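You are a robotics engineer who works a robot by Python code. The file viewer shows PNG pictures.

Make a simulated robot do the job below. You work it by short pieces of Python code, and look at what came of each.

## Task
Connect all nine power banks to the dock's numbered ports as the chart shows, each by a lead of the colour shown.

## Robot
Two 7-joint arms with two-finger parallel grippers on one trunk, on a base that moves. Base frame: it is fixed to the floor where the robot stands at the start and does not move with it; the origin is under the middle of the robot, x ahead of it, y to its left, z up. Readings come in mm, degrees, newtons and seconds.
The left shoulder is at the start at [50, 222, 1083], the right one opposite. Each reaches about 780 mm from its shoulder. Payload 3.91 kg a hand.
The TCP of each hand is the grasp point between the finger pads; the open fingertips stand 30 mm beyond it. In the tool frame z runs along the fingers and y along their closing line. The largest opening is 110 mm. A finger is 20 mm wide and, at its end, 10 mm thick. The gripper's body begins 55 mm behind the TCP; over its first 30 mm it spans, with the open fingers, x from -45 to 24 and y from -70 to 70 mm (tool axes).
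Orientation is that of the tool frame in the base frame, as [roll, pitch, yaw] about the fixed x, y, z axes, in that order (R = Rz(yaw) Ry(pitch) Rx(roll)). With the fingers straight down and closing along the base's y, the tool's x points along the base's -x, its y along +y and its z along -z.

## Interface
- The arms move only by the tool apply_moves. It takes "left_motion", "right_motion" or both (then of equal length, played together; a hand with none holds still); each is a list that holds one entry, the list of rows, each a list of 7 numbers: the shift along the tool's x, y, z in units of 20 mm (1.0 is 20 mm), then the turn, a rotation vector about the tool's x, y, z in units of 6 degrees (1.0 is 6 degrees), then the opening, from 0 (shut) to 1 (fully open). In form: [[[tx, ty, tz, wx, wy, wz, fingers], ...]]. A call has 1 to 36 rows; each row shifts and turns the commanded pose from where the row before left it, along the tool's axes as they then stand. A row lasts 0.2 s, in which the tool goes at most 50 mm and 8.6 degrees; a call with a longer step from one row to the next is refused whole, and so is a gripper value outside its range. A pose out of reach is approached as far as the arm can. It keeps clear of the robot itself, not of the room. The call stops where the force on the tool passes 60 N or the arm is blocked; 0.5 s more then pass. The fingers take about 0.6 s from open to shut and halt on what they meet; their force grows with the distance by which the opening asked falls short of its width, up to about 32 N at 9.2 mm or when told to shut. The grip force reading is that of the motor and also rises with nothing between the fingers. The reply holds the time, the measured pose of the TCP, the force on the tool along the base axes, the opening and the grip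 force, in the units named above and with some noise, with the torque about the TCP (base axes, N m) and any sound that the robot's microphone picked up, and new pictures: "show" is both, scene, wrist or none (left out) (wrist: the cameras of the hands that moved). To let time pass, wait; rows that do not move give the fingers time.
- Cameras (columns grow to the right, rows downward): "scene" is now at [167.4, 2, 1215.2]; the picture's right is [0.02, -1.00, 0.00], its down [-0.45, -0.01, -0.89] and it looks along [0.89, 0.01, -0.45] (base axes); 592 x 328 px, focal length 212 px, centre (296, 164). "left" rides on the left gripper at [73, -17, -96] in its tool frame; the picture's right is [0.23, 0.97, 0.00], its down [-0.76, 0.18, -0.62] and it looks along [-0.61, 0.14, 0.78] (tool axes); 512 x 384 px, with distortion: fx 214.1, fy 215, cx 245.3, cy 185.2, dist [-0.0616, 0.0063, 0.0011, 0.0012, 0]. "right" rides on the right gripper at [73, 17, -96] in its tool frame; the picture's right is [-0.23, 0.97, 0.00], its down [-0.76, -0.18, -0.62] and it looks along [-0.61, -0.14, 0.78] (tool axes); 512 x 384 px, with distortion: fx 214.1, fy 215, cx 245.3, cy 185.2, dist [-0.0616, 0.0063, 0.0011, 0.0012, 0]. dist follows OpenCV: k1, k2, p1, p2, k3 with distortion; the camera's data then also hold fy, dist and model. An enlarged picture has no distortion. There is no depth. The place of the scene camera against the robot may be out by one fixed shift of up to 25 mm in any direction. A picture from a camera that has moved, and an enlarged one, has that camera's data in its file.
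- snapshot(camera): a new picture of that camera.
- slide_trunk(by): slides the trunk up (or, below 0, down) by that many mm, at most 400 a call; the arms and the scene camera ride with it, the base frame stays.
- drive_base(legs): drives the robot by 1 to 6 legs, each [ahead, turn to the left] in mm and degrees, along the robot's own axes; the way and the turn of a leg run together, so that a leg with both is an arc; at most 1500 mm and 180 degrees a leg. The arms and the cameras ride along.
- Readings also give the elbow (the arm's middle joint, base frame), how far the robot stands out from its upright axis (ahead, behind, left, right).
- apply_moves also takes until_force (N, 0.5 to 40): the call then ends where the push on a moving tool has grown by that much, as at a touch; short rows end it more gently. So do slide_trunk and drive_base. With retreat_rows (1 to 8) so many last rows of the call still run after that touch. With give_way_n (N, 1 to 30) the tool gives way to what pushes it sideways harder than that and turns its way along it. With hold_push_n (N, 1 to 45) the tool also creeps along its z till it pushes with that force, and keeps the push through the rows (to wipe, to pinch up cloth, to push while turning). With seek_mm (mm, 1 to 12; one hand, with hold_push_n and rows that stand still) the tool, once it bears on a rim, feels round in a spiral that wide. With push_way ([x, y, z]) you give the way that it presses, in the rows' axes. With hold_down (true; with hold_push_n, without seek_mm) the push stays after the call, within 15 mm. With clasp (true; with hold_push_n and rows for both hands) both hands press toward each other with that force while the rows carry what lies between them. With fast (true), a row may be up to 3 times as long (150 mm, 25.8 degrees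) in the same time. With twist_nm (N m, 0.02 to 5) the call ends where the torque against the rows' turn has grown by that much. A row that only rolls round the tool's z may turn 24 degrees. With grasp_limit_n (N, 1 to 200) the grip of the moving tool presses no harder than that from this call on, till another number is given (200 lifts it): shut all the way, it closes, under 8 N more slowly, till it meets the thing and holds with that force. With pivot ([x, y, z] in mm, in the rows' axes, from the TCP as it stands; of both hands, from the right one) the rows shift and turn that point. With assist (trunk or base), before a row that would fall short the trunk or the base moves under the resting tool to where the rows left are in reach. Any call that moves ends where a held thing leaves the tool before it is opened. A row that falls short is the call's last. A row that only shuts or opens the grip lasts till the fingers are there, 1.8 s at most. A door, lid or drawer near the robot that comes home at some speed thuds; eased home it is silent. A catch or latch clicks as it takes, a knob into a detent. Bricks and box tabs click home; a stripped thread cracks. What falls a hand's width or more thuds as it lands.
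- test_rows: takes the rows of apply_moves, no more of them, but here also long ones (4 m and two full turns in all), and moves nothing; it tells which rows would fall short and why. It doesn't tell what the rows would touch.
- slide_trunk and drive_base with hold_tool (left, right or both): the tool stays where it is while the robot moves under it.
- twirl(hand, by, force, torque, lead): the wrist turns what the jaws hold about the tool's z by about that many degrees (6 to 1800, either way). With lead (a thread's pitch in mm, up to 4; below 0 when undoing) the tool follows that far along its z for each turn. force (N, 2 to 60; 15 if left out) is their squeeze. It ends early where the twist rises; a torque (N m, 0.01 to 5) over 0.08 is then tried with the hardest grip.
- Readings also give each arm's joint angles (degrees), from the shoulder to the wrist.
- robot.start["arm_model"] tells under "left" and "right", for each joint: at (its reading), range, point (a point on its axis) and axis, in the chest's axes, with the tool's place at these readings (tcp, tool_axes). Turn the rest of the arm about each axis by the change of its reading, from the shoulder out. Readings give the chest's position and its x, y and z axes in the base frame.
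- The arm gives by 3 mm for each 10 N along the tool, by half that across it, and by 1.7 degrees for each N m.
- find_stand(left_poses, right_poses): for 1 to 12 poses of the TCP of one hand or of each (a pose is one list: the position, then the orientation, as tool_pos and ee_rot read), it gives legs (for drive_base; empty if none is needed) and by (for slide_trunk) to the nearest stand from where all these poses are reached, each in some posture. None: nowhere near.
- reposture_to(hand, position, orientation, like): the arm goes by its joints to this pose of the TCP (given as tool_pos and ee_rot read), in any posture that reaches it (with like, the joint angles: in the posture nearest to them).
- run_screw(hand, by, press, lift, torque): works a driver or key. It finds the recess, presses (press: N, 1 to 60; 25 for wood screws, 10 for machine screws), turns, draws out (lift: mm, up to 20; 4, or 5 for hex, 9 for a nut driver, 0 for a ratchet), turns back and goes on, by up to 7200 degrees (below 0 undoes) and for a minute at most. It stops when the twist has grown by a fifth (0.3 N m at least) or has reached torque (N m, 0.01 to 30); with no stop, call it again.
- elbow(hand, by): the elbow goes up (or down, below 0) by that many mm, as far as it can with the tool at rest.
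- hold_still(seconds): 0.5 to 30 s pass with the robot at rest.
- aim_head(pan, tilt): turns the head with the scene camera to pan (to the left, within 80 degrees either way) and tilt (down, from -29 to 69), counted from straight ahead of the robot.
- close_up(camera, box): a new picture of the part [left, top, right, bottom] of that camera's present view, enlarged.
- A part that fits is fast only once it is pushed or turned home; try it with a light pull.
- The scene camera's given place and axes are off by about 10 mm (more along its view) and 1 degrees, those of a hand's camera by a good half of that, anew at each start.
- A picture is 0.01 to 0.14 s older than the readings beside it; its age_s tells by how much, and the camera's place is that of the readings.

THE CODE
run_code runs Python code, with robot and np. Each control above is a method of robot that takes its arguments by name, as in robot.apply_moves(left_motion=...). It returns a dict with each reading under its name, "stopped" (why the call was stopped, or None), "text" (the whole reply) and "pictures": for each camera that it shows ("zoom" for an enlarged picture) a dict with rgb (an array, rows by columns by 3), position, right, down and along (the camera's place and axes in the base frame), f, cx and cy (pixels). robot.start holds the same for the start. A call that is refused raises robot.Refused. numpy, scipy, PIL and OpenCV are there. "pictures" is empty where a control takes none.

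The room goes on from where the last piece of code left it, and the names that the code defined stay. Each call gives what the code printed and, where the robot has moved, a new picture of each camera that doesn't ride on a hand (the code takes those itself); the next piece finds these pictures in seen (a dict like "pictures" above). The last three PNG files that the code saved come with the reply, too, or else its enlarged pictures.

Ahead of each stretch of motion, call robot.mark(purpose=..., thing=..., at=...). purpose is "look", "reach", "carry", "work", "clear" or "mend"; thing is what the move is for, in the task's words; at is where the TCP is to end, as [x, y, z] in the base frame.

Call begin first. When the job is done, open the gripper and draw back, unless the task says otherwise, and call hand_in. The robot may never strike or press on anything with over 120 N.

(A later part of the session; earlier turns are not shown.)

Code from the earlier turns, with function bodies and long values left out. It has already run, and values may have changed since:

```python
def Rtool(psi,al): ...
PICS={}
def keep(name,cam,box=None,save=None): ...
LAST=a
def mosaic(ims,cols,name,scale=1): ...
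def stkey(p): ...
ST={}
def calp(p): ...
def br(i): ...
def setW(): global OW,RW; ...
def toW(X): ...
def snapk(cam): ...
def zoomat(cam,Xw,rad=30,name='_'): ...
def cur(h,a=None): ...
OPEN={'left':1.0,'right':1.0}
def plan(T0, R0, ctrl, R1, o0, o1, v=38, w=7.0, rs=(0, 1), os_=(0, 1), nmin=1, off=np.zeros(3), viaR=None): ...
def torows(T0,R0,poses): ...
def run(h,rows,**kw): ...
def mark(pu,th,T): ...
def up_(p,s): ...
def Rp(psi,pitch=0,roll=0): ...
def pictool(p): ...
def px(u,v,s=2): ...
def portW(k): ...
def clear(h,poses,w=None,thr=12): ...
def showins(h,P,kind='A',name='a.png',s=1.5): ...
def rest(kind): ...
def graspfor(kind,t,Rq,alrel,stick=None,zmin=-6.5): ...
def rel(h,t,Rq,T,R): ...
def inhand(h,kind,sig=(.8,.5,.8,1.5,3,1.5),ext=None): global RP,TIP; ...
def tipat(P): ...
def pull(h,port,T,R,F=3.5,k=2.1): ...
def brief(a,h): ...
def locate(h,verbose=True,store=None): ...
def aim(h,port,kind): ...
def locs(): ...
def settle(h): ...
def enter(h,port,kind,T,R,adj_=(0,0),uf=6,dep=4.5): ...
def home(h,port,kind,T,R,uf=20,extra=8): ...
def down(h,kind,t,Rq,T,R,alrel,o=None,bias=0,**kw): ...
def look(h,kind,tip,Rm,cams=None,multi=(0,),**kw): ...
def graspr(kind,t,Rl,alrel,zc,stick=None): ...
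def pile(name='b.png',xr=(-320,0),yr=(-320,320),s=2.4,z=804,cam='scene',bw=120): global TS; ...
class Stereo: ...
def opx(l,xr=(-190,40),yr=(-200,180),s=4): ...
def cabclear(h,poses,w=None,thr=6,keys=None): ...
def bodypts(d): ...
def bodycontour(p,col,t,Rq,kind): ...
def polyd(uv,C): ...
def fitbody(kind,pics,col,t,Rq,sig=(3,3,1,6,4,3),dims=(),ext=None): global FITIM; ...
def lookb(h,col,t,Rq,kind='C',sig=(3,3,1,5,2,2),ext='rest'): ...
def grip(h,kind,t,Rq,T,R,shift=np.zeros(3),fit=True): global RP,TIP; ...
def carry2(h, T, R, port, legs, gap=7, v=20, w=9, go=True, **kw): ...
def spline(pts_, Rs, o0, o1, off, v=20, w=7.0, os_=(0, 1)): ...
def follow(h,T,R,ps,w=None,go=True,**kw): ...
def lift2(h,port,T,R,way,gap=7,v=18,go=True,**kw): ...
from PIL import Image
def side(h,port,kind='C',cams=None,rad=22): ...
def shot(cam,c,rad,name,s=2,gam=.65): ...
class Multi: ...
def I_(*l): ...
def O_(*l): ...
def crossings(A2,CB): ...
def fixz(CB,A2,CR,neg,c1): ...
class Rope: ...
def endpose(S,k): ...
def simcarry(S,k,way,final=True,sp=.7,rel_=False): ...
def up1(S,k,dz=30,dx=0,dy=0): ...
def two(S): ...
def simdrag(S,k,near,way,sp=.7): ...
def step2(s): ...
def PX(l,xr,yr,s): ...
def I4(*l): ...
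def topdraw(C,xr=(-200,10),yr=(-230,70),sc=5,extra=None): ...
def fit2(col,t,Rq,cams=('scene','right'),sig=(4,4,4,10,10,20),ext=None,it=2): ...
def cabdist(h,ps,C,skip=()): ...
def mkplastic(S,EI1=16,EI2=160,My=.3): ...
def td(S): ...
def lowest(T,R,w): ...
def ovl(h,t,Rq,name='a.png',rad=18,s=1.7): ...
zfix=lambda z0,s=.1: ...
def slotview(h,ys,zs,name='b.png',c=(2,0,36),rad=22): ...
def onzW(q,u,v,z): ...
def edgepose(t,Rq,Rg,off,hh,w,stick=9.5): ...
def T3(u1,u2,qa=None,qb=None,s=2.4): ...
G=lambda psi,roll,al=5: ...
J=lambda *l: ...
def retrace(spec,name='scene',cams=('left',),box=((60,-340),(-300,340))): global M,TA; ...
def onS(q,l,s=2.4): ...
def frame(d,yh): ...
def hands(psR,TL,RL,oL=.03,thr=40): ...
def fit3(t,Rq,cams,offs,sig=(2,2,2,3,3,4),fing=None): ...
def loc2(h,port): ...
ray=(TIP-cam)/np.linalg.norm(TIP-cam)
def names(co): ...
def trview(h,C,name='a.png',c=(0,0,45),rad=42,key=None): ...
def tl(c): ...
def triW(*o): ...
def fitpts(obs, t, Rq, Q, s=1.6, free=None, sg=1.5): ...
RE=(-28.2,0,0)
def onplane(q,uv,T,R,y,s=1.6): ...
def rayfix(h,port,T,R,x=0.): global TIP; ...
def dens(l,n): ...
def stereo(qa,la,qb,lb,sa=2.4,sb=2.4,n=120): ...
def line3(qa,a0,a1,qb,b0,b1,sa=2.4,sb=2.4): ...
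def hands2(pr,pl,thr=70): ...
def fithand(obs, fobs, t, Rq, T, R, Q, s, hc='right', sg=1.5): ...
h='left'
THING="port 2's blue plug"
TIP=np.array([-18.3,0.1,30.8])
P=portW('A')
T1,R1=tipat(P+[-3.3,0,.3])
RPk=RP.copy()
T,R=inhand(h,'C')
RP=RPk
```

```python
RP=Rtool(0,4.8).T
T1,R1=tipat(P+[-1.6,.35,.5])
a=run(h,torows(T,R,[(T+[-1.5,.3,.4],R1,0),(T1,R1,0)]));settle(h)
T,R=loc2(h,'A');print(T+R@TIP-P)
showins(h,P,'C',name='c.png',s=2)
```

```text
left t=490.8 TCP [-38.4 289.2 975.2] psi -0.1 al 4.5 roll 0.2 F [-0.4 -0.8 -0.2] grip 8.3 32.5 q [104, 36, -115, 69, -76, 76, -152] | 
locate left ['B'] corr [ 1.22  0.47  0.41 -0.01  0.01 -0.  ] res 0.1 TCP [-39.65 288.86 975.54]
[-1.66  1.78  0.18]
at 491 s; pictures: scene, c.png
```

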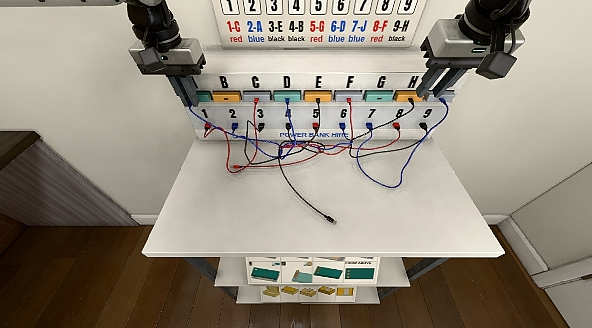

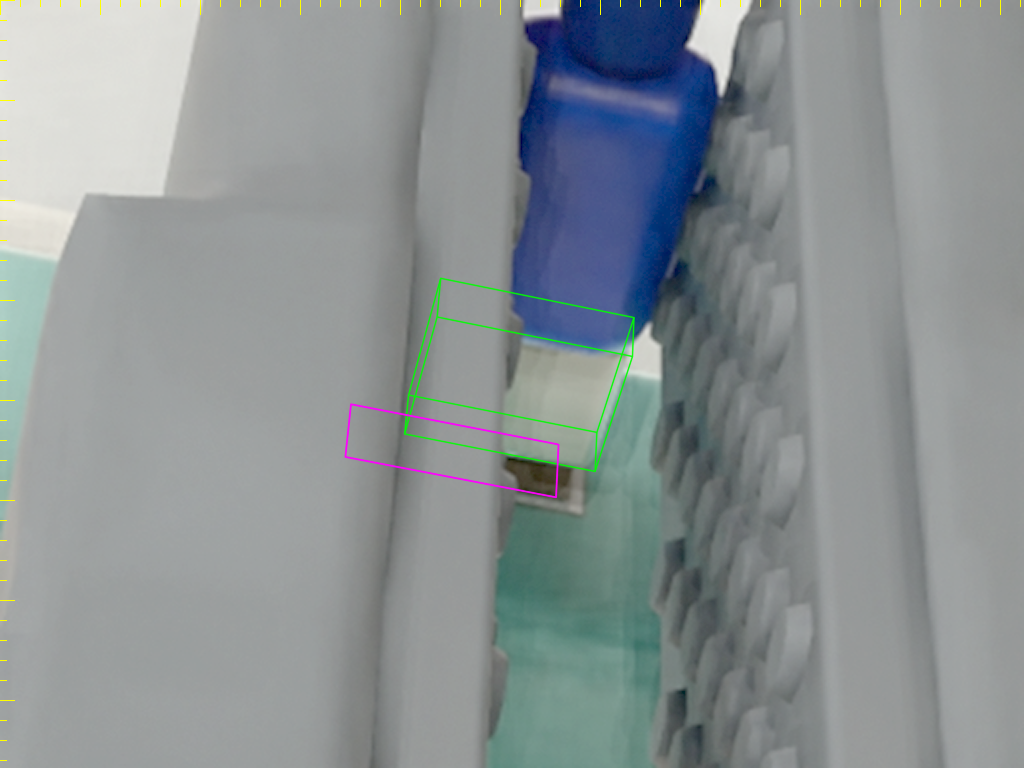

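```python
a=run(h,torows(T,R,[(T+[.6,-.5,0],R,0),(T+[2.2,-.5,0],R,0),(T+[4,-.5,0],R,0),(T+[5.6,-.5,0],R,0)]),until_force=5);settle(h)
T,R=loc2(h,'A');print(T+R@TIP-P)
showins(h,P,'C',name='c.png',s=2)
```

```text
left t=492.6 TCP [-35.4 287.1 973.4] psi 0.0 al 4.2 roll 0.2 F [-2.  -0.4 -0.6] grip 8.3 32.1 q [104, 36, -114, 67, -75, 76, -152] | stopped in row 4 (left hand): the force on the tool changed by as much
locate left ['B'] corr [ 0.13 -0.2   0.04  0.    0.    0.  ] res 0.0 TCP [-35.79 287.54 974.38]
[ 2.02  0.45 -1.1 ]
at 493 s; pictures: scene, c.png
```

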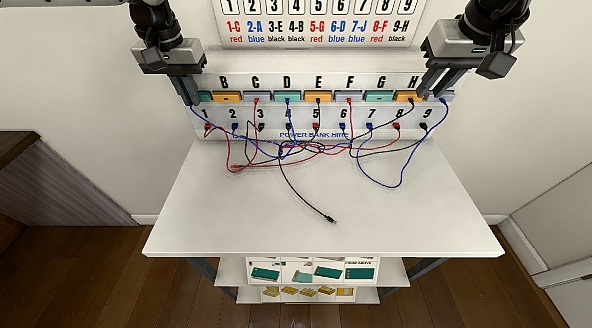

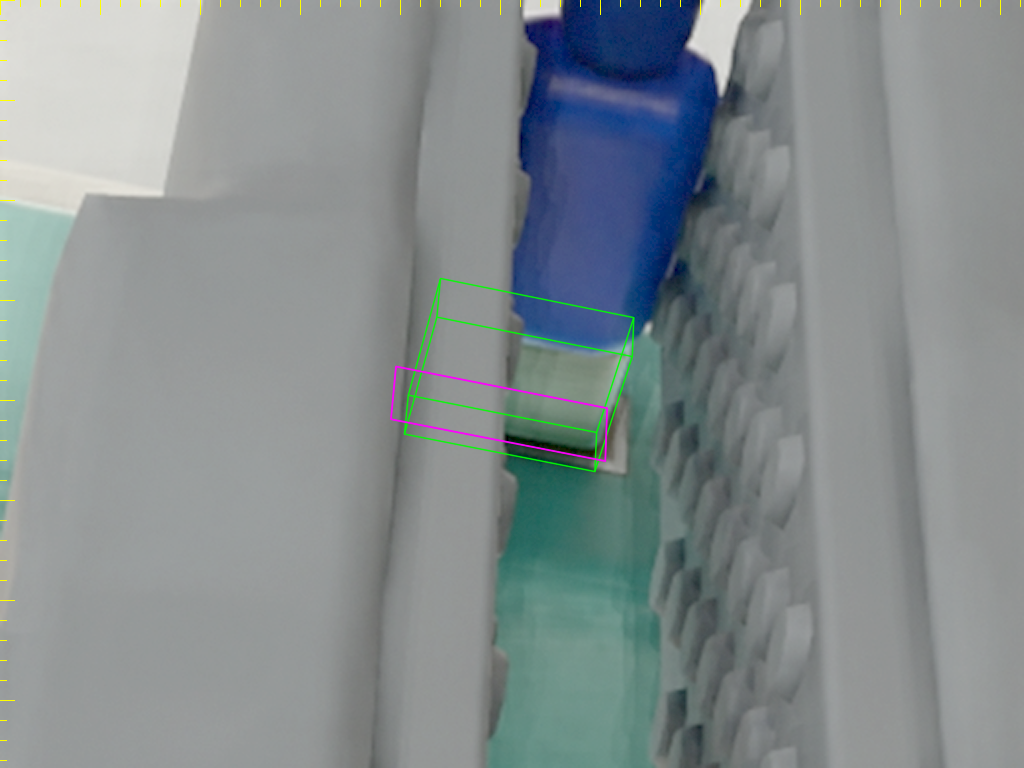

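```python
T,R,ok=home(h,'A','C',T,R,uf=13,extra=5)
if ok: T,R=pull(h,'A',T,R,F=2.5,k=2.0)
locs();TR,RR=locate('right',False)
qs=calp(shot('scene',(-150,50,840),135,'b.png',s=2.4))
showins(h,P,'C',name='c.png',s=1.3)
```

```text
left t=493.8 TCP [-29.1 287.5 973.8] psi 0.0 al 3.6 roll 0.1 F [-10.1  -0.7  -1.4] grip 8.3 32.3 q [103, 34, -114, 64, -74, 77, -154] | 
    ['heard: snap']
tip [ 7.91  0.53 -1.52] torque [-0.01  0.32  0.05]
left t=494.6 TCP [-29.6 287.5 973.6] psi -0.1 al 4.5 roll 0.2 F [ 1.  -0.1 -1.3] grip 8.3 32.3 q [104, 35, -114, 66, -75, 76, -153] | 
moved [-0.52 -0.02 -0.22] tip [ 7.96  0.57 -1.34]
scene corr [ 0.    0.17 -0.09 -0.   -0.01  0.02] 2
at 495 s; pictures: scene, a.png, b.png, c.png
```

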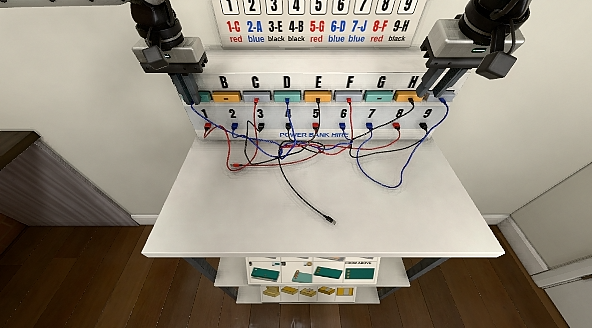

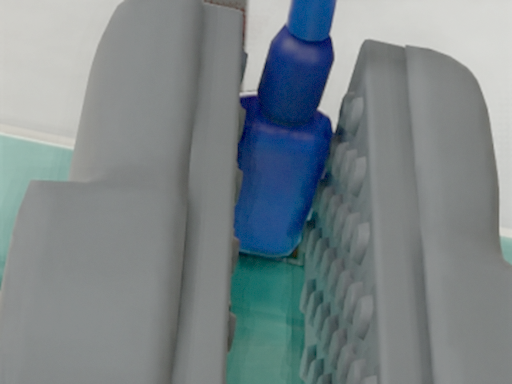

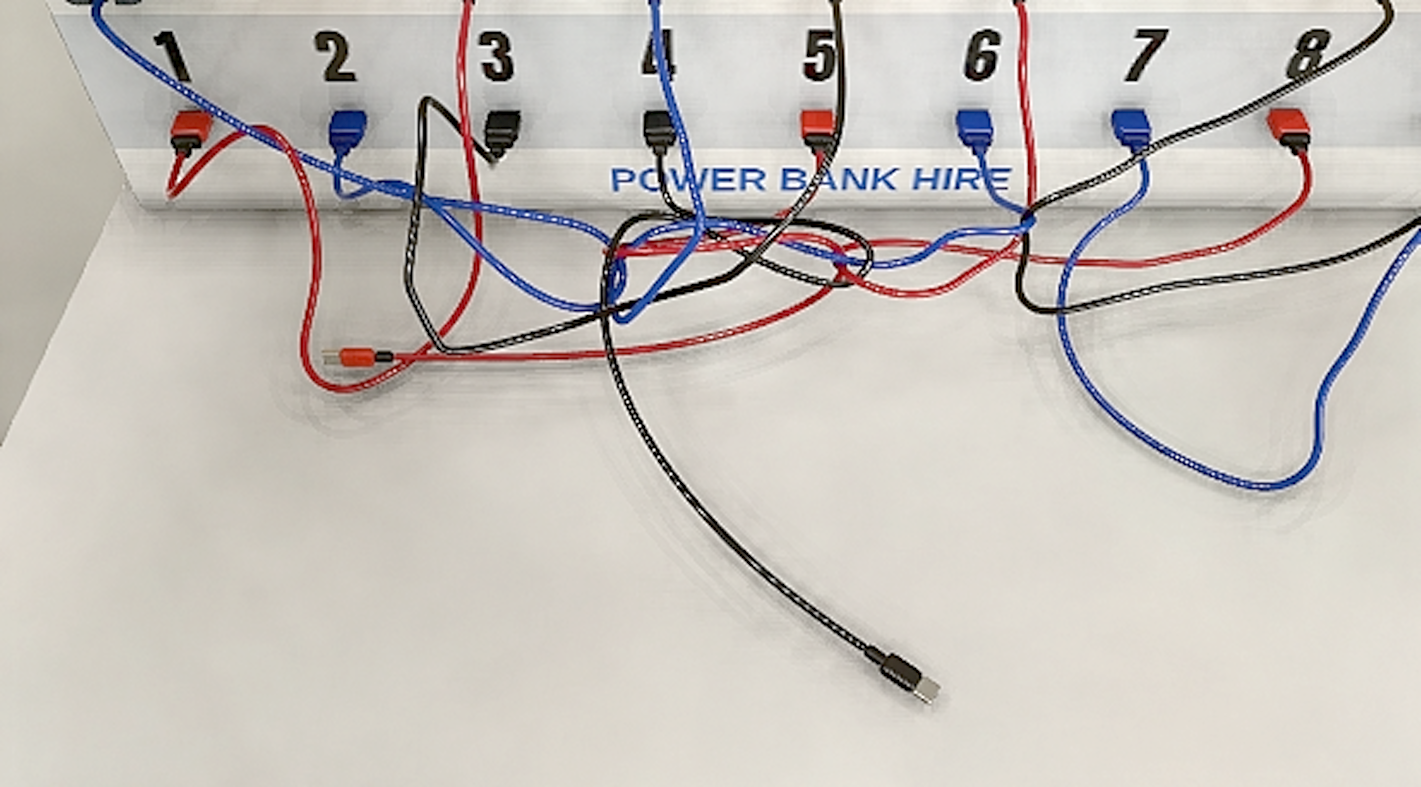

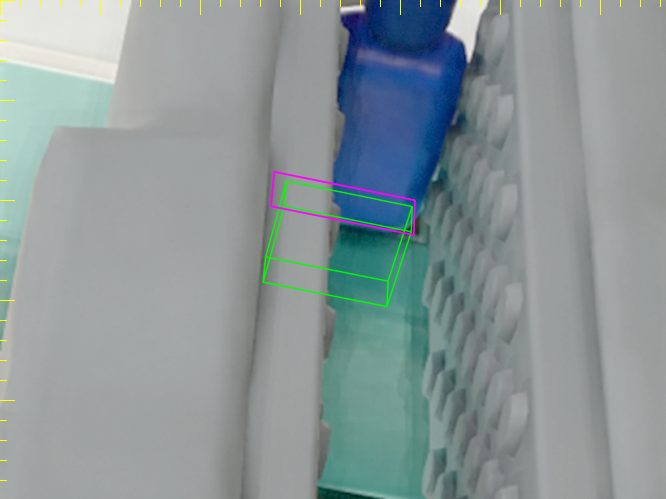

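```python
T2=T+[-1.1,0,0];a=run(h,torows(T,R,[(T2,R,0),(T2,R,0),(T2,R,0)]));T,R=locate(h,False);print(T+R@TIP-P)
pre=[(T+[1.3,0,0],R,.16),(T-R[:,2]*7+[0,0,0],R,.19),(T-R[:,2]*24+[-2,0,0],R,.19)]
Tw,Rw=np.array([-205,185,965.]),Rtool(95,-14)
pl=pre+plan(pre[-1][0],R,[pre[-1][0]+[-25,0,22],np.array([-160,250,1000]),Tw],Rw,.19,.18,v=26,w=7.5,rs=(.1,1))
mark('clear',THING,pl[5][0]);a=follow(h,T,R,pl[:6])
shot('scene',(-70,230,900),100,'c.png',s=1.8)
```

```text
left t=495.2 TCP [-30.2 287.2 972. ] psi 0.1 al 5.0 roll 0.1 F [ 6.9 -0.4 -3.3] grip 8.3 31.8 q [104, 35, -114, 66, -76, 76, -152] | 
[ 7.93  0.48 -1.38]
clearance {('fing', 'banks'): (0.4, 0), ('fing', 'A'): (3.7, 0)} of 6
left t=497.1 TCP [ -56.3  284.2 1004.6] psi 4.8 al 3.6 roll -0.7 F [-0.2 -0.2  0.3] grip 21.4 0.1 q [108, 39, -113, 74, -75, 80, -144] |
at 497 s; pictures: scene, c.png
```

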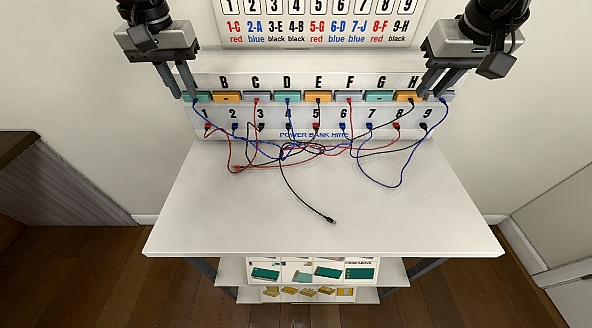

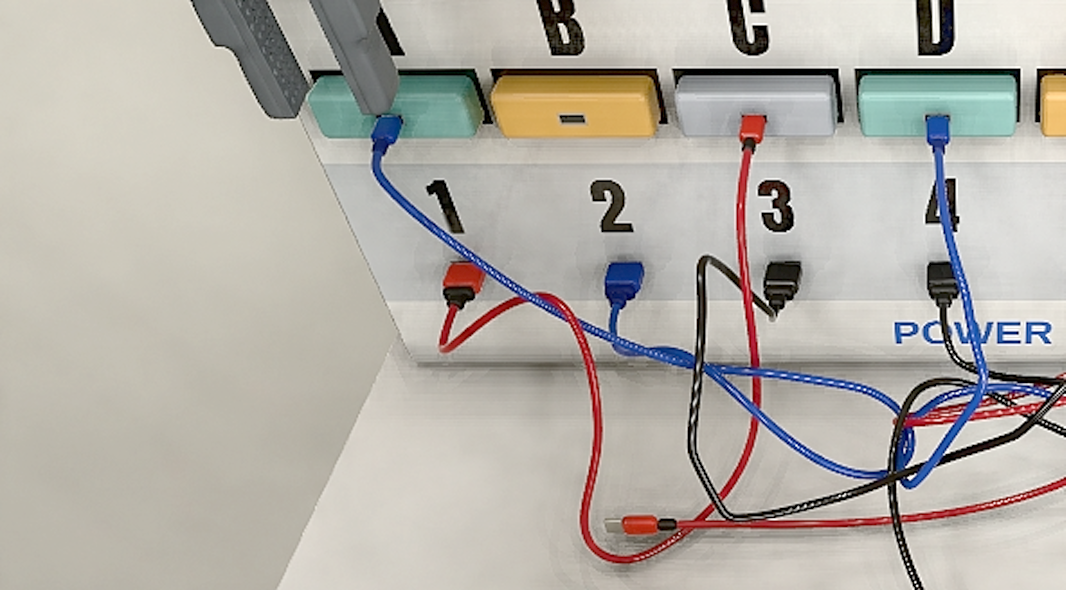

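```python
mark('reach',"port 5's red plug",Tw);a=follow(h,pl[5][0],pl[5][1],pl[6:])
locs();T,R=locate(h)
qs=calp(shot('scene',(-125,90,860),105,'a.png',s=2.4))
ql=calp(keep('_','left',[0,0,300,225]));Image.fromarray(br(up_(PICS['_'],2.4))).save('b.png')
shot('scene',(-120,55,870),42,'c.png',s=2)
```

```text
clearance {} of 15
left t=500.6 TCP [-205.5  186.5  965.8] psi 94.9 al -14.2 roll 0.8 F [ 0.6 -0.7 -0.1] grip 20.6 0.0 q [115, 50, -122, 115, -72, 60, -29] | 
scene corr [-0.02  0.02 -0.06 -0.    0.   -0.01] 2
locate left [] corr [0. 0. 0. 0. 0. 0.] res 0.0 TCP [-206.1   186.    967.67]
at 501 s; pictures: scene, a.png, b.png, c.png
```

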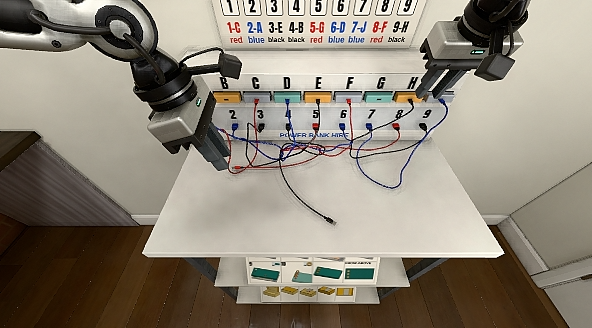

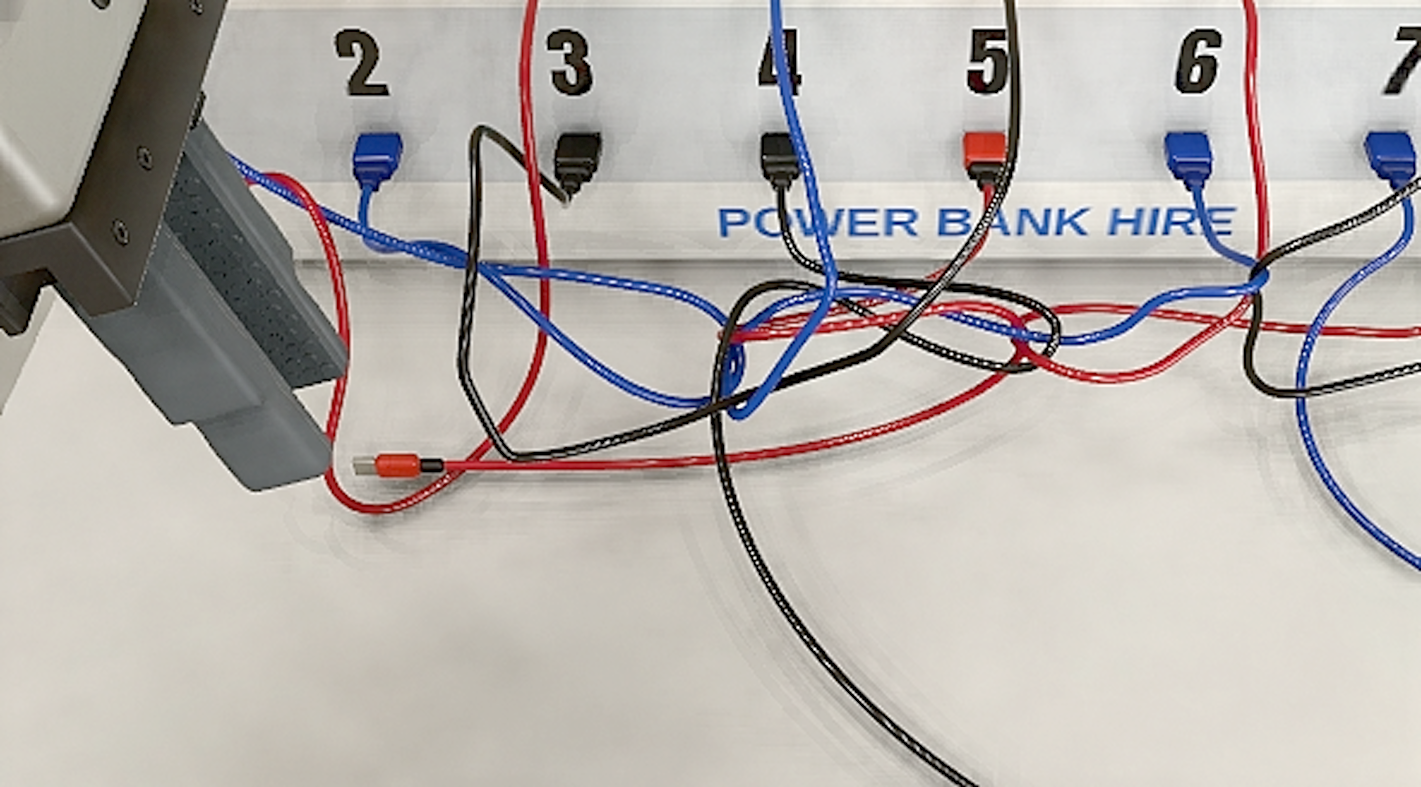

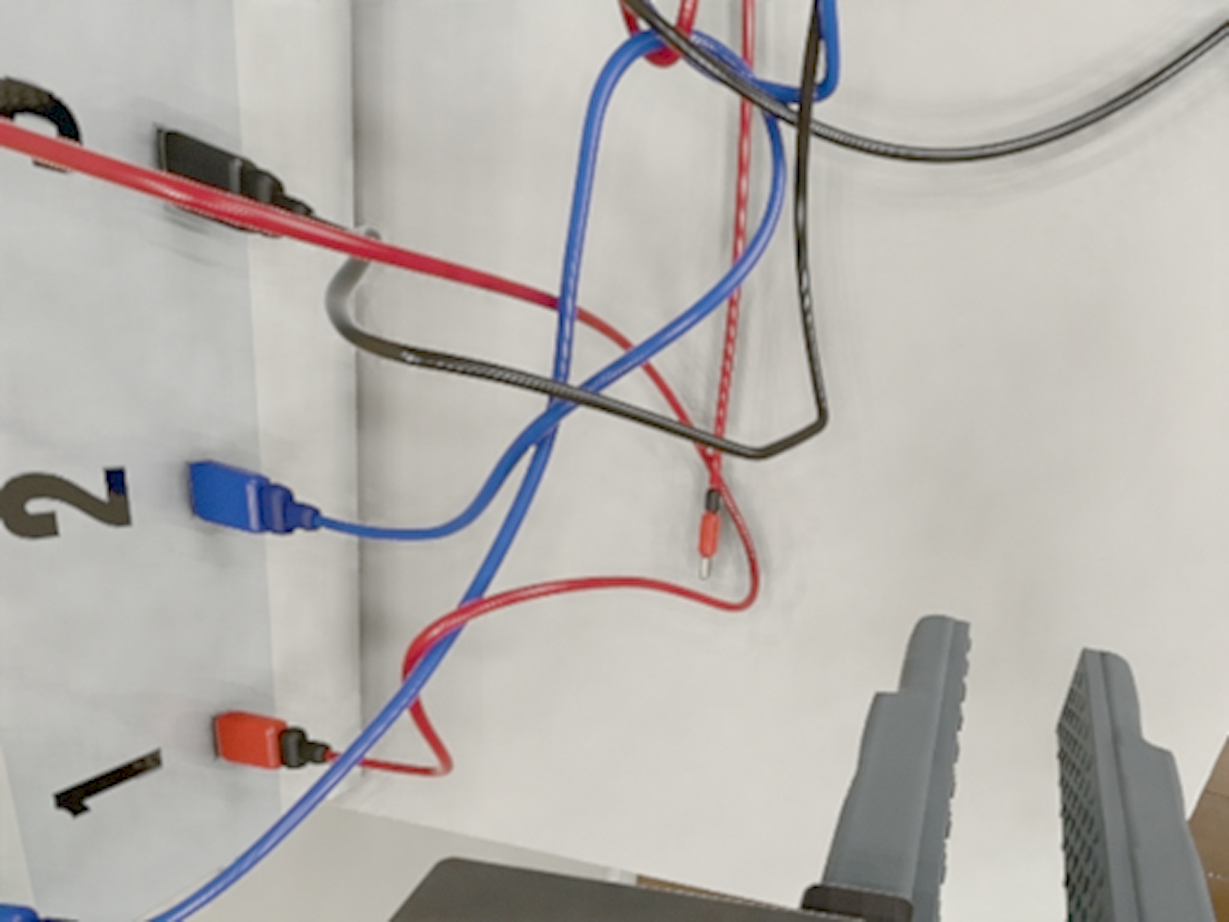

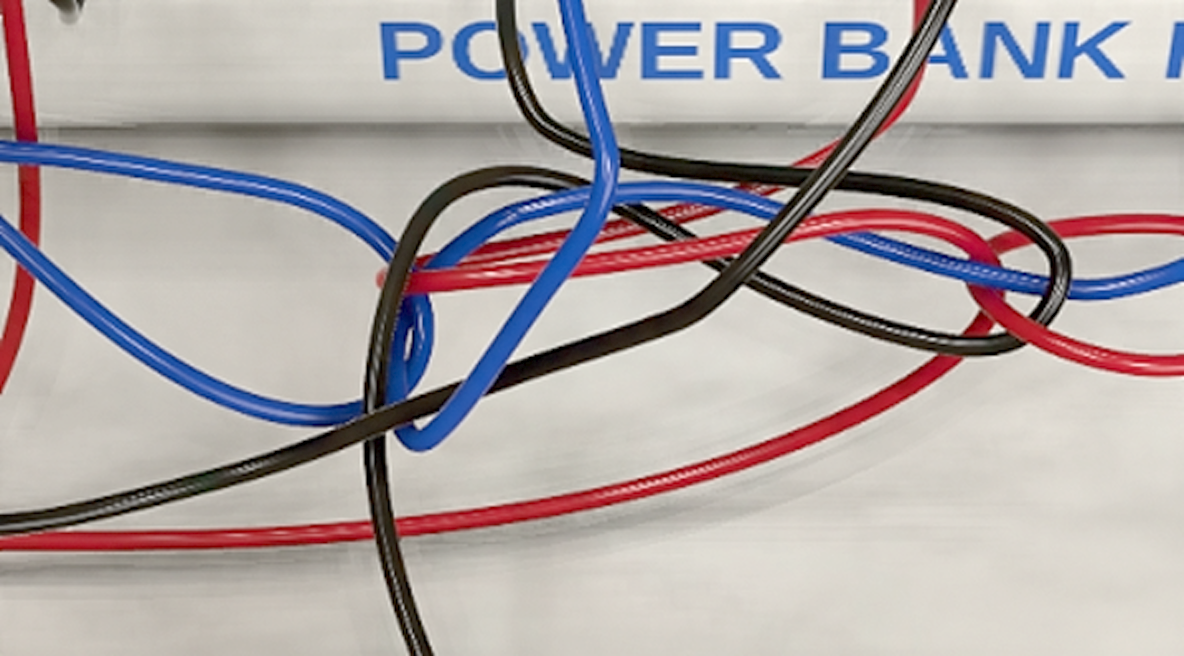

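```python
C8={}
C8['K1']=stereo(qs,[482,130,472,200,468,300,462,375,485,420,510,458,600,442,700,412,770,390],ql,[335,310,380,350,480,372,600,402,700,437,760,455,822,420,808,300,800,180,808,70,815,0],n=50)
C8['K3']=stereo(qs,[740,310,722,360,716,420,728,500,770,590,830,670,900,740,965,787],ql,[630,0,690,55,760,100,850,140,950,155,1050,138,1150,85,1229,25],n=40)
C8['B1a']=stereo(qs,[368,195,372,238,430,245,480,268,540,320,600,368,660,397,710,400],ql,[320,520,400,535,460,520,520,445,600,380,700,305,765,235,780,160,765,110],n=40)
for k in C8: print(k,np.round(C8[k][::5]).astype(int).tolist())
tR,e=triW((qs,*px(355,465,2.4)),(ql,*px(704,578,2.4)));rR,e2=triW((qs,*px(445,465,2.4)),(ql,*px(714,490,2.4)));print(tR,e,rR,e2)
q=calp(zoomat('scene',np.array([-150,50,840.]),135));tp=onzW(q,*px(937,695,2.4),802);rf=onzW(q,*px(868,651,2.4),810);print(tp,rf)
Q={};p=zoomat('scene',(tp+rf)/2,20);Q['scene']=calp(p);Image.fromarray(br(up_(p,1.6))).save('a.png')
```

```text
err [0.3 0.6 0.7] len 198.0
err [0.1 0.4 2. ] len 181.0
err [0.2 0.5 2.2] len 164.0
K1 [[-77, 157, 924], [-96, 158, 916], [-112, 158, 906], [-126, 160, 895], [-140, 160, 883], [-147, 153, 866], [-147, 142, 854], [-137, 124, 852], [-132, 105, 855], [-130, 87, 861]]
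K3 [[-94, 83, 865], [-117, 89, 858], [-141, 88, 850], [-161, 82, 842], [-175, 72, 828], [-192, 59, 821], [-204, 45, 811], [-217, 29, 804]]
B1a [[-59, 204, 884], [-72, 198, 875], [-89, 175, 888], [-104, 157, 891], [-114, 144, 886], [-122, 132, 878], [-128, 119, 870], [-128, 104, 862]]
[-113.8   213.18  813.89] [0.6, 0.6] [-111.67  184.27  811.22] [0.8, 0.8]
[-258.68  -30.92  802.  ] [-245.55   -6.5   810.  ]
at 501 s; pictures: a.png
```

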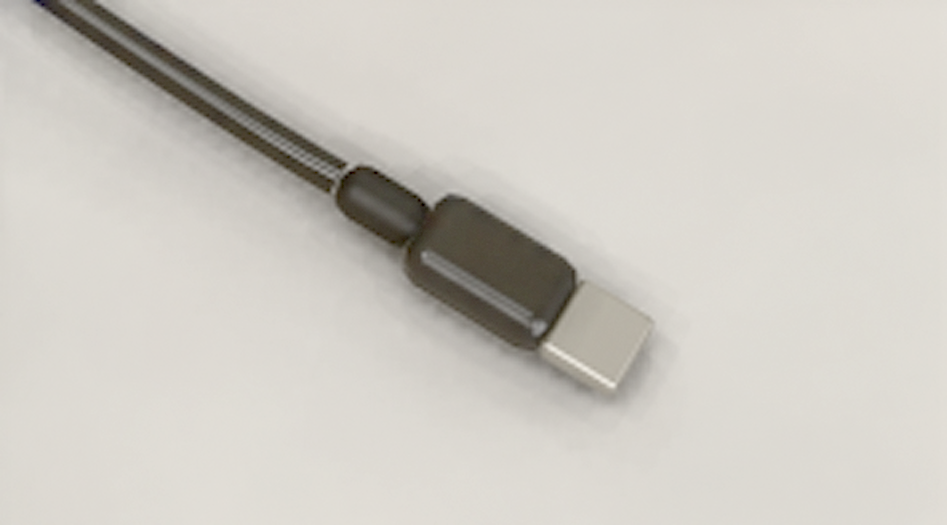

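```python
THING="port 4's black plug"
t,Rq=look(h,'C',np.array([-258.5,-31,802.7]),Rp(-124,0,0),cams=['scene'],multi=(0,1.5,-1.5,(0,1.5),(0,-1.5)),sig=(2,2,1,4,3,4),ext=rest('C'))
Tg,Rg,zc=graspfor('C',t,Rq,5.5,stick=8.7);print(Tg)
Th=Tg+[0,0,22]
ps=plan(T,R,[np.array([-250,120,965]),Th+[0,10,90],Th],Rg,OPEN[h],.17,v=28,w=7.6,rs=(0,.85),viaR=Rtool(165,-4));print(len(ps))
cabdist(h,ps+[(Tg,Rg,.17)],C8);TR,RR=locate('right',False);hands2([(TR,RR,.2)],ps)
print(robot.test_rows(left_motion=[torows(T,R,ps+[(Tg,Rg,.17)])])['text'][:300])
```

```text
fit C tip [-260.2   -32.09  803.07] psi,pitch(down+),roll [-123.21    0.06   -9.36] centre z 803.09 good 42/44 {}
[-248.42  -14.11  831.61]
27
cables {}
hand gap [259, 254, 249, 243, 238, 233, 228, 224, 221, 219, 207, 194, 185, 176, 167, 155, 146, 140, 137, 131, 127, 124, 122, 120, 119, 119, 119]
every row is in reach
at 501 s; pictures: scene, a.png
```

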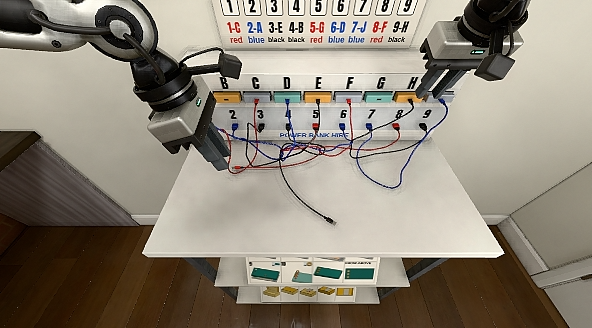

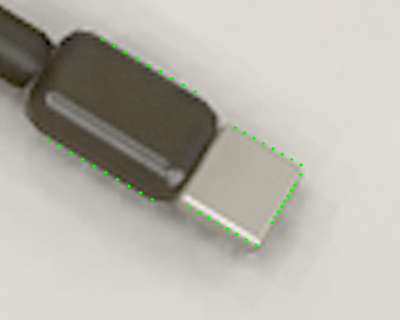

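```python
mark('reach',THING,Tg)
a=follow(h,T,R,ps);T,R=locate(h)
t,Rq=look(h,'C',t,Rq,multi=(0,1.5,-1.5,(0,1.5),(0,-1.5),(0,3),(0,-3),3,-3),sig=(2,2,1,3,3,3),ext=rest('C'));rel(h,t,Rq,T,R)
Image.fromarray(FITIM[0]).save('c.png')
```

```text
clearance {} of 27
left t=506.5 TCP [-248.6  -13.5  852.7] psi -123.2 al 5.4 roll 0.1 F [0.3 0.6 0.2] grip 18.8 0.1 q [107, -2, -131, 98, -70, 44, 141] | 
locate left [] corr [0. 0. 0. 0. 0. 0.] res 0.0 TCP [-248.64  -14.89  853.27]
fit C tip [-260.69  -32.63  803.78] psi,pitch(down+),roll [-125.27   -2.84   -5.48] centre z 803.10 good 50/61 {}
low corner in plug frame [-27.55  -2.56  19.9 ] front corner [-7.58 -1.92 20.9 ] low z 822.4 rel [ 1.84 -2.86  5.62]
at 506 s; pictures: scene, a.png, c.png
```

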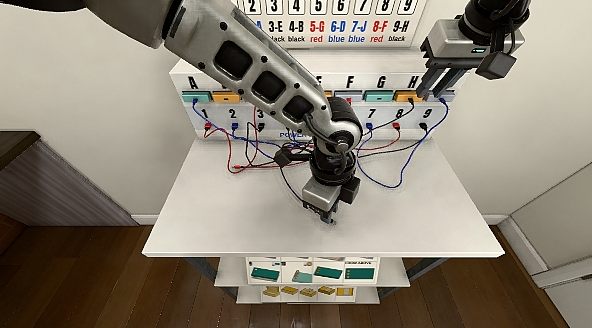

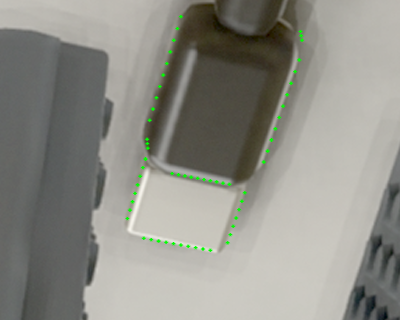

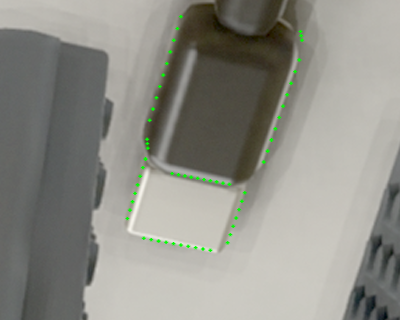

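```python
t,Rq=look(h,'C',np.array([-260.7,-32.6,802.7]),Rp(-124.3,0,0),multi=(0,(0,.5),(0,-.5)),sig=(2,2,.3,3,1,1.5),ext=rest('C'))
T,R,t,Rq=down(h,'C',t,Rq,T,R,5.2,o=.155,stick=8.7)
locs();shot('scene',t+Rq@[-14,0,5],22,'b.png',s=1.5)
```

```text
fit C tip [-261.04  -33.51  802.63] psi,pitch(down+),roll [-123.18    0.16    0.63] centre z 802.67 good 42/58 {}
zc -1.9085240787118185
left t=508.7 TCP [-248.8  -14.5  830.9] psi -123.4 al 4.8 roll 0.2 F [ 0.  -0.4  0.3] grip 17.7 0.1 q [105, -4, -133, 96, -72, 42, 142] | stopped in row 9 (left hand): the force on the tool changed by as much
touch off by -0.73
fit C tip [-261.89  -32.11  804.43] psi,pitch(down+),roll [-126.6    -5.44   -0.94] centre z 803.13 good 39/45 {}
low corner in plug frame [-27.84   0.61  -0.66] front corner [-7.87  1.75 -0.88] low z 801.1 rel [3.27 0.62 1.48]
scene corr [ 0.04  0.18  0.01 -0.    0.01 -0.02] 2
at 509 s; pictures: scene, a.png, b.png
```

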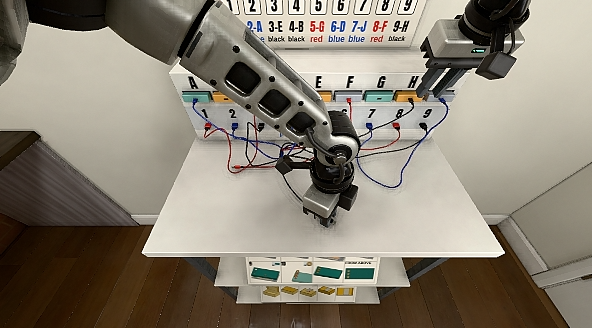

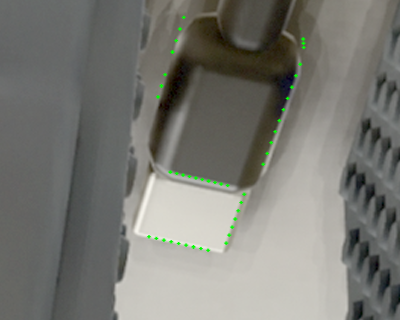

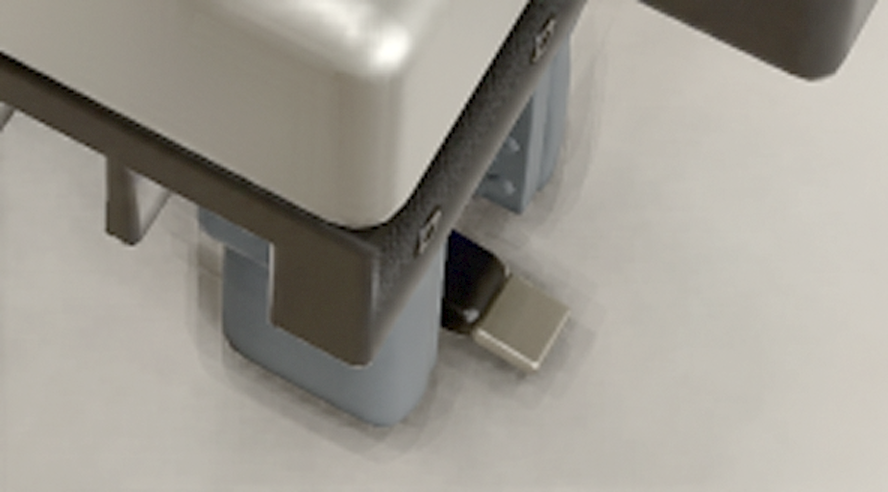

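```python
Q={};ims=[]
for c_ in('scene','left'):
    p=zoomat(c_,t+Rq@[-12,0,0],17);Q[c_]=calp(p);ims.append(br(up_(p,1.3)))
mosaic(ims,2,'b.png')
```

```text
at 509 s; pictures: b.png
```

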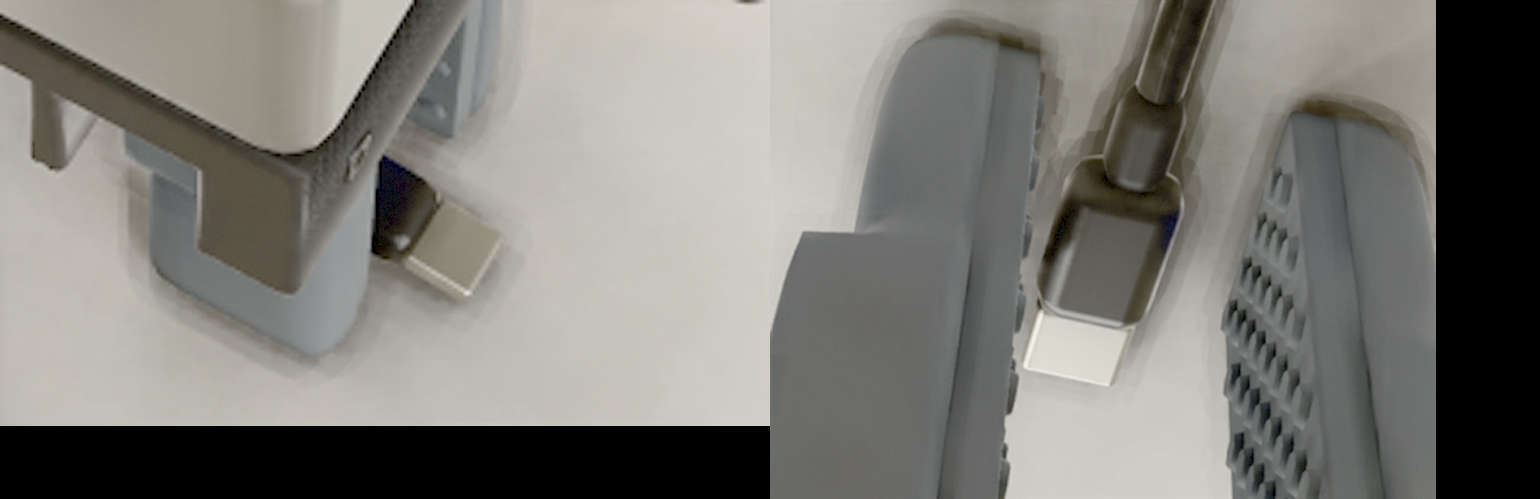

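```python
w=LAST['left_grip_width']/2
obs={'scene':[((0,4,1.25),(501,234)),((0,-4,1.25),(467,293)),((-6.7,-4,1.25),(410,258)),((-6.7,4,1.25),(444,199))],'left':[((0,-4,1.25),(255,369)),((0,4,1.25),(342,386)),(RE,(389,92))]}
fobs={'scene':[((-9.7,w+.9,29.7),(454,137))]}
t2,Rq2=fithand(obs,fobs,t,Rp(-124,0,0),T,R,Q,1.3,hc='left');rel(h,t2,Rq2,T,R)
a_=onzW(Q['left'],*px(255,369,1.3),803.9);b_=onzW(Q['left'],*px(342,386,1.3),803.9);c_=onzW(Q['left'],*px(389,92,1.3),802.7);m=(a_+b_)/2;m[2]=802.7
t=m;Rq=Rp(np.degrees(np.arctan2(*(m-c_)[1::-1])),0,0);print(np.linalg.norm(a_-b_),np.linalg.norm(m-c_));rel(h,t,Rq,T,R)
```

```text
tip [-260.86  -31.6   803.15] [-124.97   -1.06   -3.43] shift [-1.04 -1.79 -0.07] res px [ 2.4 -0.1 -0.  -0.1 -2.1 -0.5  0.7  0.  -2.6 -0.1  2.3 -0.6 -0.3  0.  -0.6  0.9]
low corner in plug frame [-28.7    0.75  -1.39] front corner [-8.75  1.24 -0.07] low z 801.1 rel [ 1.41 -3.79  3.7 ]
7.450206255879308 28.70845569898368
low corner in plug frame [-29.1    0.64  -1.58] front corner [-9.17  1.09  0.08] low z 801.1 rel [ 1.3  -4.76  0.23]
at 509 s; pictures: none, as the robot has not moved
```

```python
T,R=grip(h,'C',t,Rq,T,R,shift=Rq@[0.1,-.5,-.4]);print(TIP)
RP=Rtool(0,4.8).T;RT=RP.T
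way=[((-268,-10,835),Rp(228,5,0)@RT),((-275,90,885),Rp(172,-5,0)@RT),((-215,190,925),Rp(112,-8,0)@RT),((-130,228,948),Rp(52,-3,0)@RT),((-62,218,947),Rp(6,0,0)@RT)]
P=portW('B');T1,R1=tipat(P+[-8,0,0])
pr=spline([T+R@TIP]+[w_[0] for w_ in way]+[P+[-8,0,0]],[R]+[w_[1] for w_ in way]+[R1],0,0,TIP,18)
C8['B1c']=np.array([np.interp(np.linspace(0,4,40),range(5),v) for v in np.array([[-45,288,945],[-75,270,935],[-92,200,900],[-95,150,880],[-98,85,865]]).T]).T
print(len(pr));cabdist(h,pr,{k:C8[k] for k in('K1','B1a','B1c')});clear(h,pr,9)
print([int(np.linalg.norm(T_+R_@(TIP+RP@[-28,0,0])-[-135,88,865])) for T_,R_,o in pr])
print(robot.test_rows(left_motion=[torows(T,R,pr[1::2]+pr[-1:])])['text'][:300])
```

```text
left t=509.7 TCP [-249.4  -14.   830.1] psi -123.3 al 4.7 roll 0.2 F [-0.9  0.7  2.1] grip 8.3 31.5 q [105, -4, -133, 96, -72, 42, 142] | 
fit C tip [-262.49  -33.02  802.4 ] psi,pitch(down+),roll [-123.34    0.07    0.01] centre z 802.42 good 11/11 {}
low corner in plug frame [-28.55   0.31  -1.48] front corner [-8.62  0.29  0.19] low z 801.0 rel [-0.06 -4.8   0.09]
[-18.57  -0.29  30.91]
38
cables {}
clearance {('fing', 'table'): (11.8, 0)} of 38
[155, 149, 143, 138, 132, 127, 123, 119, 116, 114, 113, 113, 114, 113, 112, 112, 112, 113, 115, 118, 121, 125, 129, 133, 137, 141, 143, 144, 145, 146, 148, 150, 152, 155, 158, 162, 167, 171]
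every row is in reach
at 510 s; pictures: scene, a.png
```

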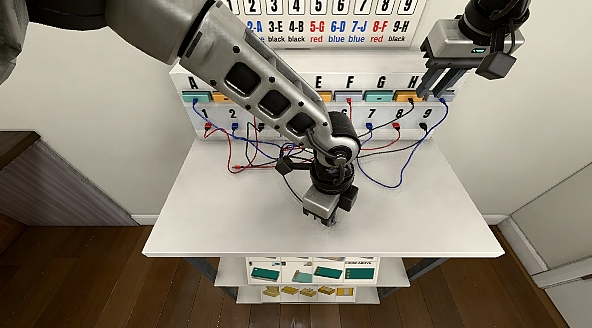

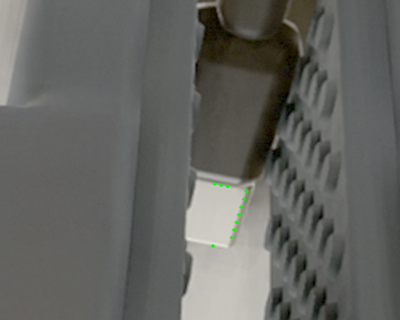

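```python
TIP=np.array([-18.5,-.2,30.8])
mark('carry',THING+' to bank B',T1)
a=run(h,torows(T,R,pr[:24]))
a=run(h,torows(pr[23][0],pr[23][1],pr[24:]),until_force=4.5);settle(h)
T,R=loc2(h,'B');print(T+R@TIP-P)
locs();qs=calp(shot('scene',(-110,110,860),135,'b.png',s=2.4))
if not a['stopped']: showins(h,P,'C',name='c.png',s=1.5)
```

```text
left t=514.9 TCP [-173.7  196.7  968.2] psi 77.6 al 9.9 roll 0.7 F [-0.3  0.1  0. ] grip 8.2 31.5 q [114, 35, -120, 106, -81, 78, -38] | 
left t=520.6 TCP [-43.4 217.5 974.5] psi 0.1 al 4.5 roll 0.1 F [0.5 0.4 1. ] grip 8.2 31.9 q [102, 30, -110, 72, -78, 77, -141] | 
locate left [] corr [0. 0. 0. 0. 0. 0.] res 0.0 TCP [-44.15 216.14 975.35]
[-7.31  0.43  1.24]
scene corr [ 0.    0.1   0.03 -0.   -0.    0.  ] 1
at 521 s; pictures: scene, b.png, c.png
```

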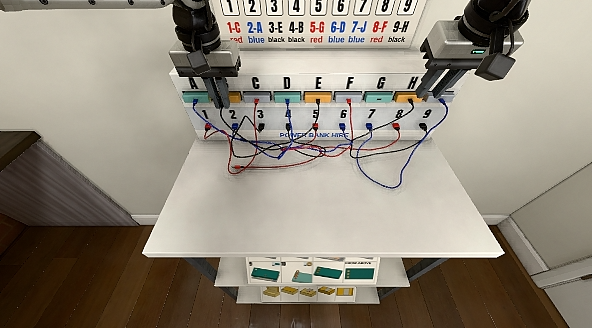

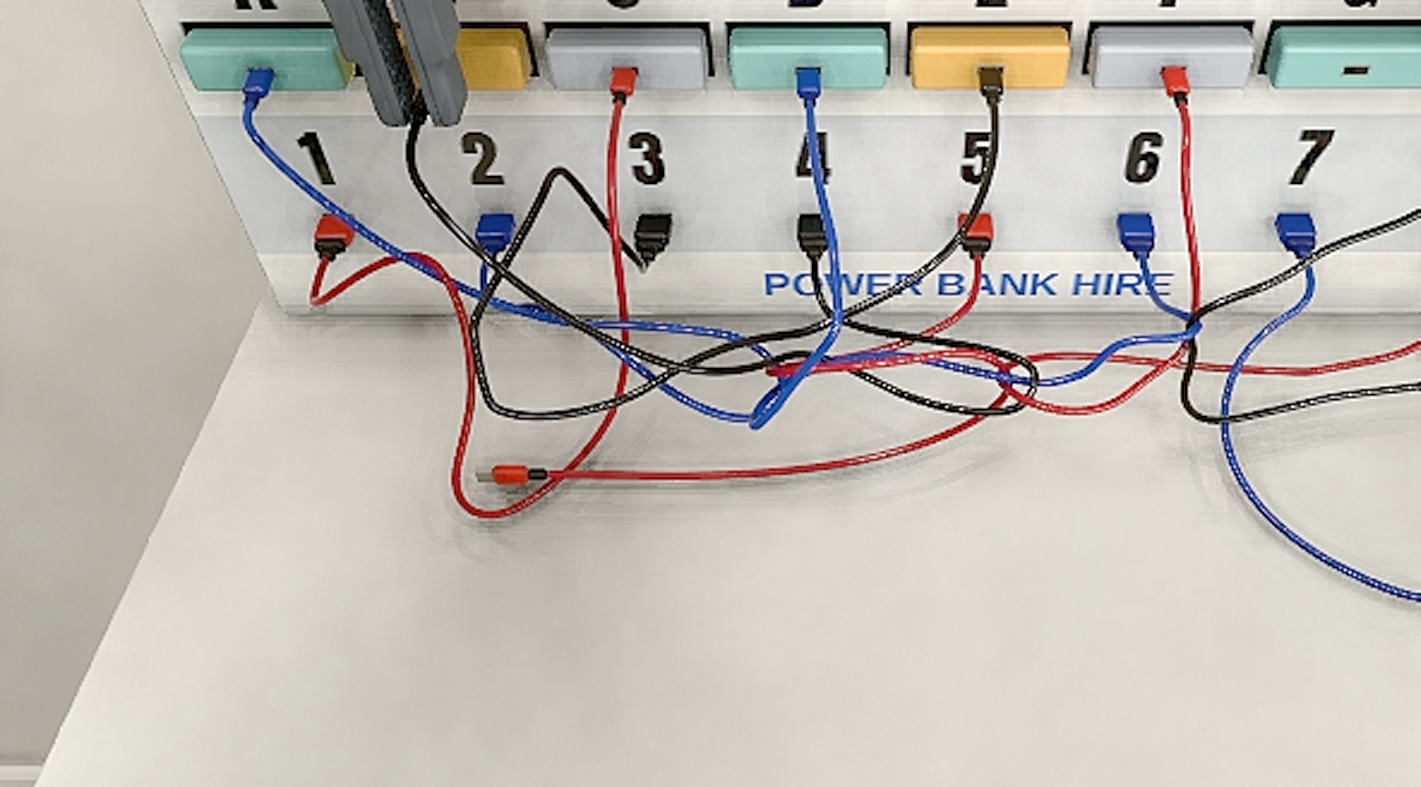

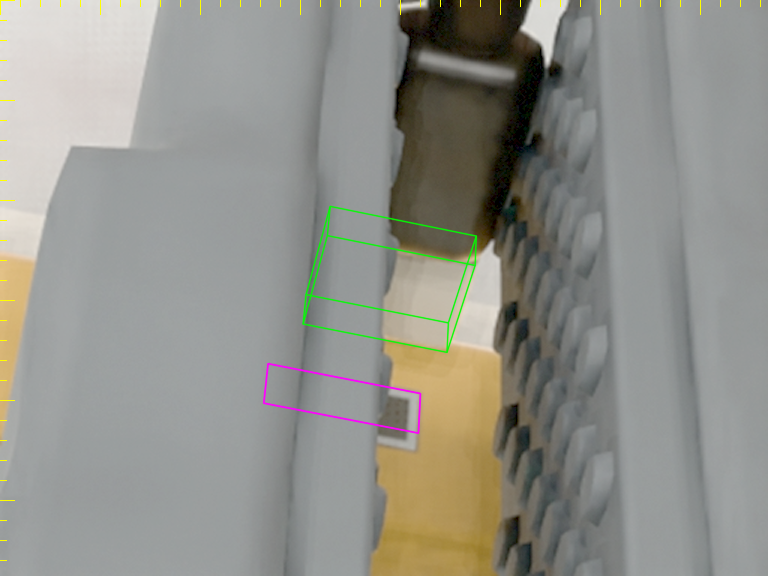

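```python
def portfix(h,port,uv,s,sy=1):
    # the port's upper corner on side sy, marked by eye in the last showins picture
    q=calp(PICS['_']);o,d=ray(q,*px(*uv,s));o=toW(o);d=RW.T@d;P=portW(port);X=o+d*(P[0]-o[0])/d[0];ad=X-(P+[0,4.65*sy,1.75]);print('port offset',ad)
    p0=snapk(h);Rc=np.stack([p0['right'],p0['down'],p0['along']],1);ST[stkey(p0)]=ST.get(stkey(p0),np.zeros(6))-np.r_[Rc.T@RW@ad,0,0,0];T,R=pictool(p0);print('tip',T+R@TIP-P);return T,R
T,R=portfix(h,'B',(407,439),1.5)
T1,R1=tipat(P+[-3.3,.3,.2])
mark('work',THING+' into B',T1+[9.8,0,0])
a=run(h,torows(T,R,[((T+2*T1)/3+[-.5,0,0],R1,0),(T1,R1,0)]));settle(h)
RPk=RP.copy();T,R=inhand(h,'C',sig=(.4,.4,.4,1,1,1));RP=RPk;print(TIP,T+R@TIP-P)
showins(h,P,'C',name='c.png',s=2)
```

```text
port offset [ 0.   -0.67  0.69]
tip [-7.31  1.09  0.55]
left t=521.3 TCP [-41.  216.6 972.2] psi 0.3 al 4.8 roll 0.2 F [-0.5  0.2 -1.6] grip 8.2 32.1 q [102, 30, -110, 71, -78, 76, -142] | 
fit C tip [-18.96 215.71 944.85] psi,pitch(down+),roll [ 0.45 -0.51  0.2 ] centre z 944.73 good 10/10 {}
low corner in plug frame [-28.21  -0.06  -1.31] front corner [-8.28 -0.14  0.27] low z 943.3 rel [-0.23 -4.54  0.01]
[-18.23   0.18  30.93] [-2.93  0.04  0.02]
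at 521 s; pictures: scene, a.png, c.png
```

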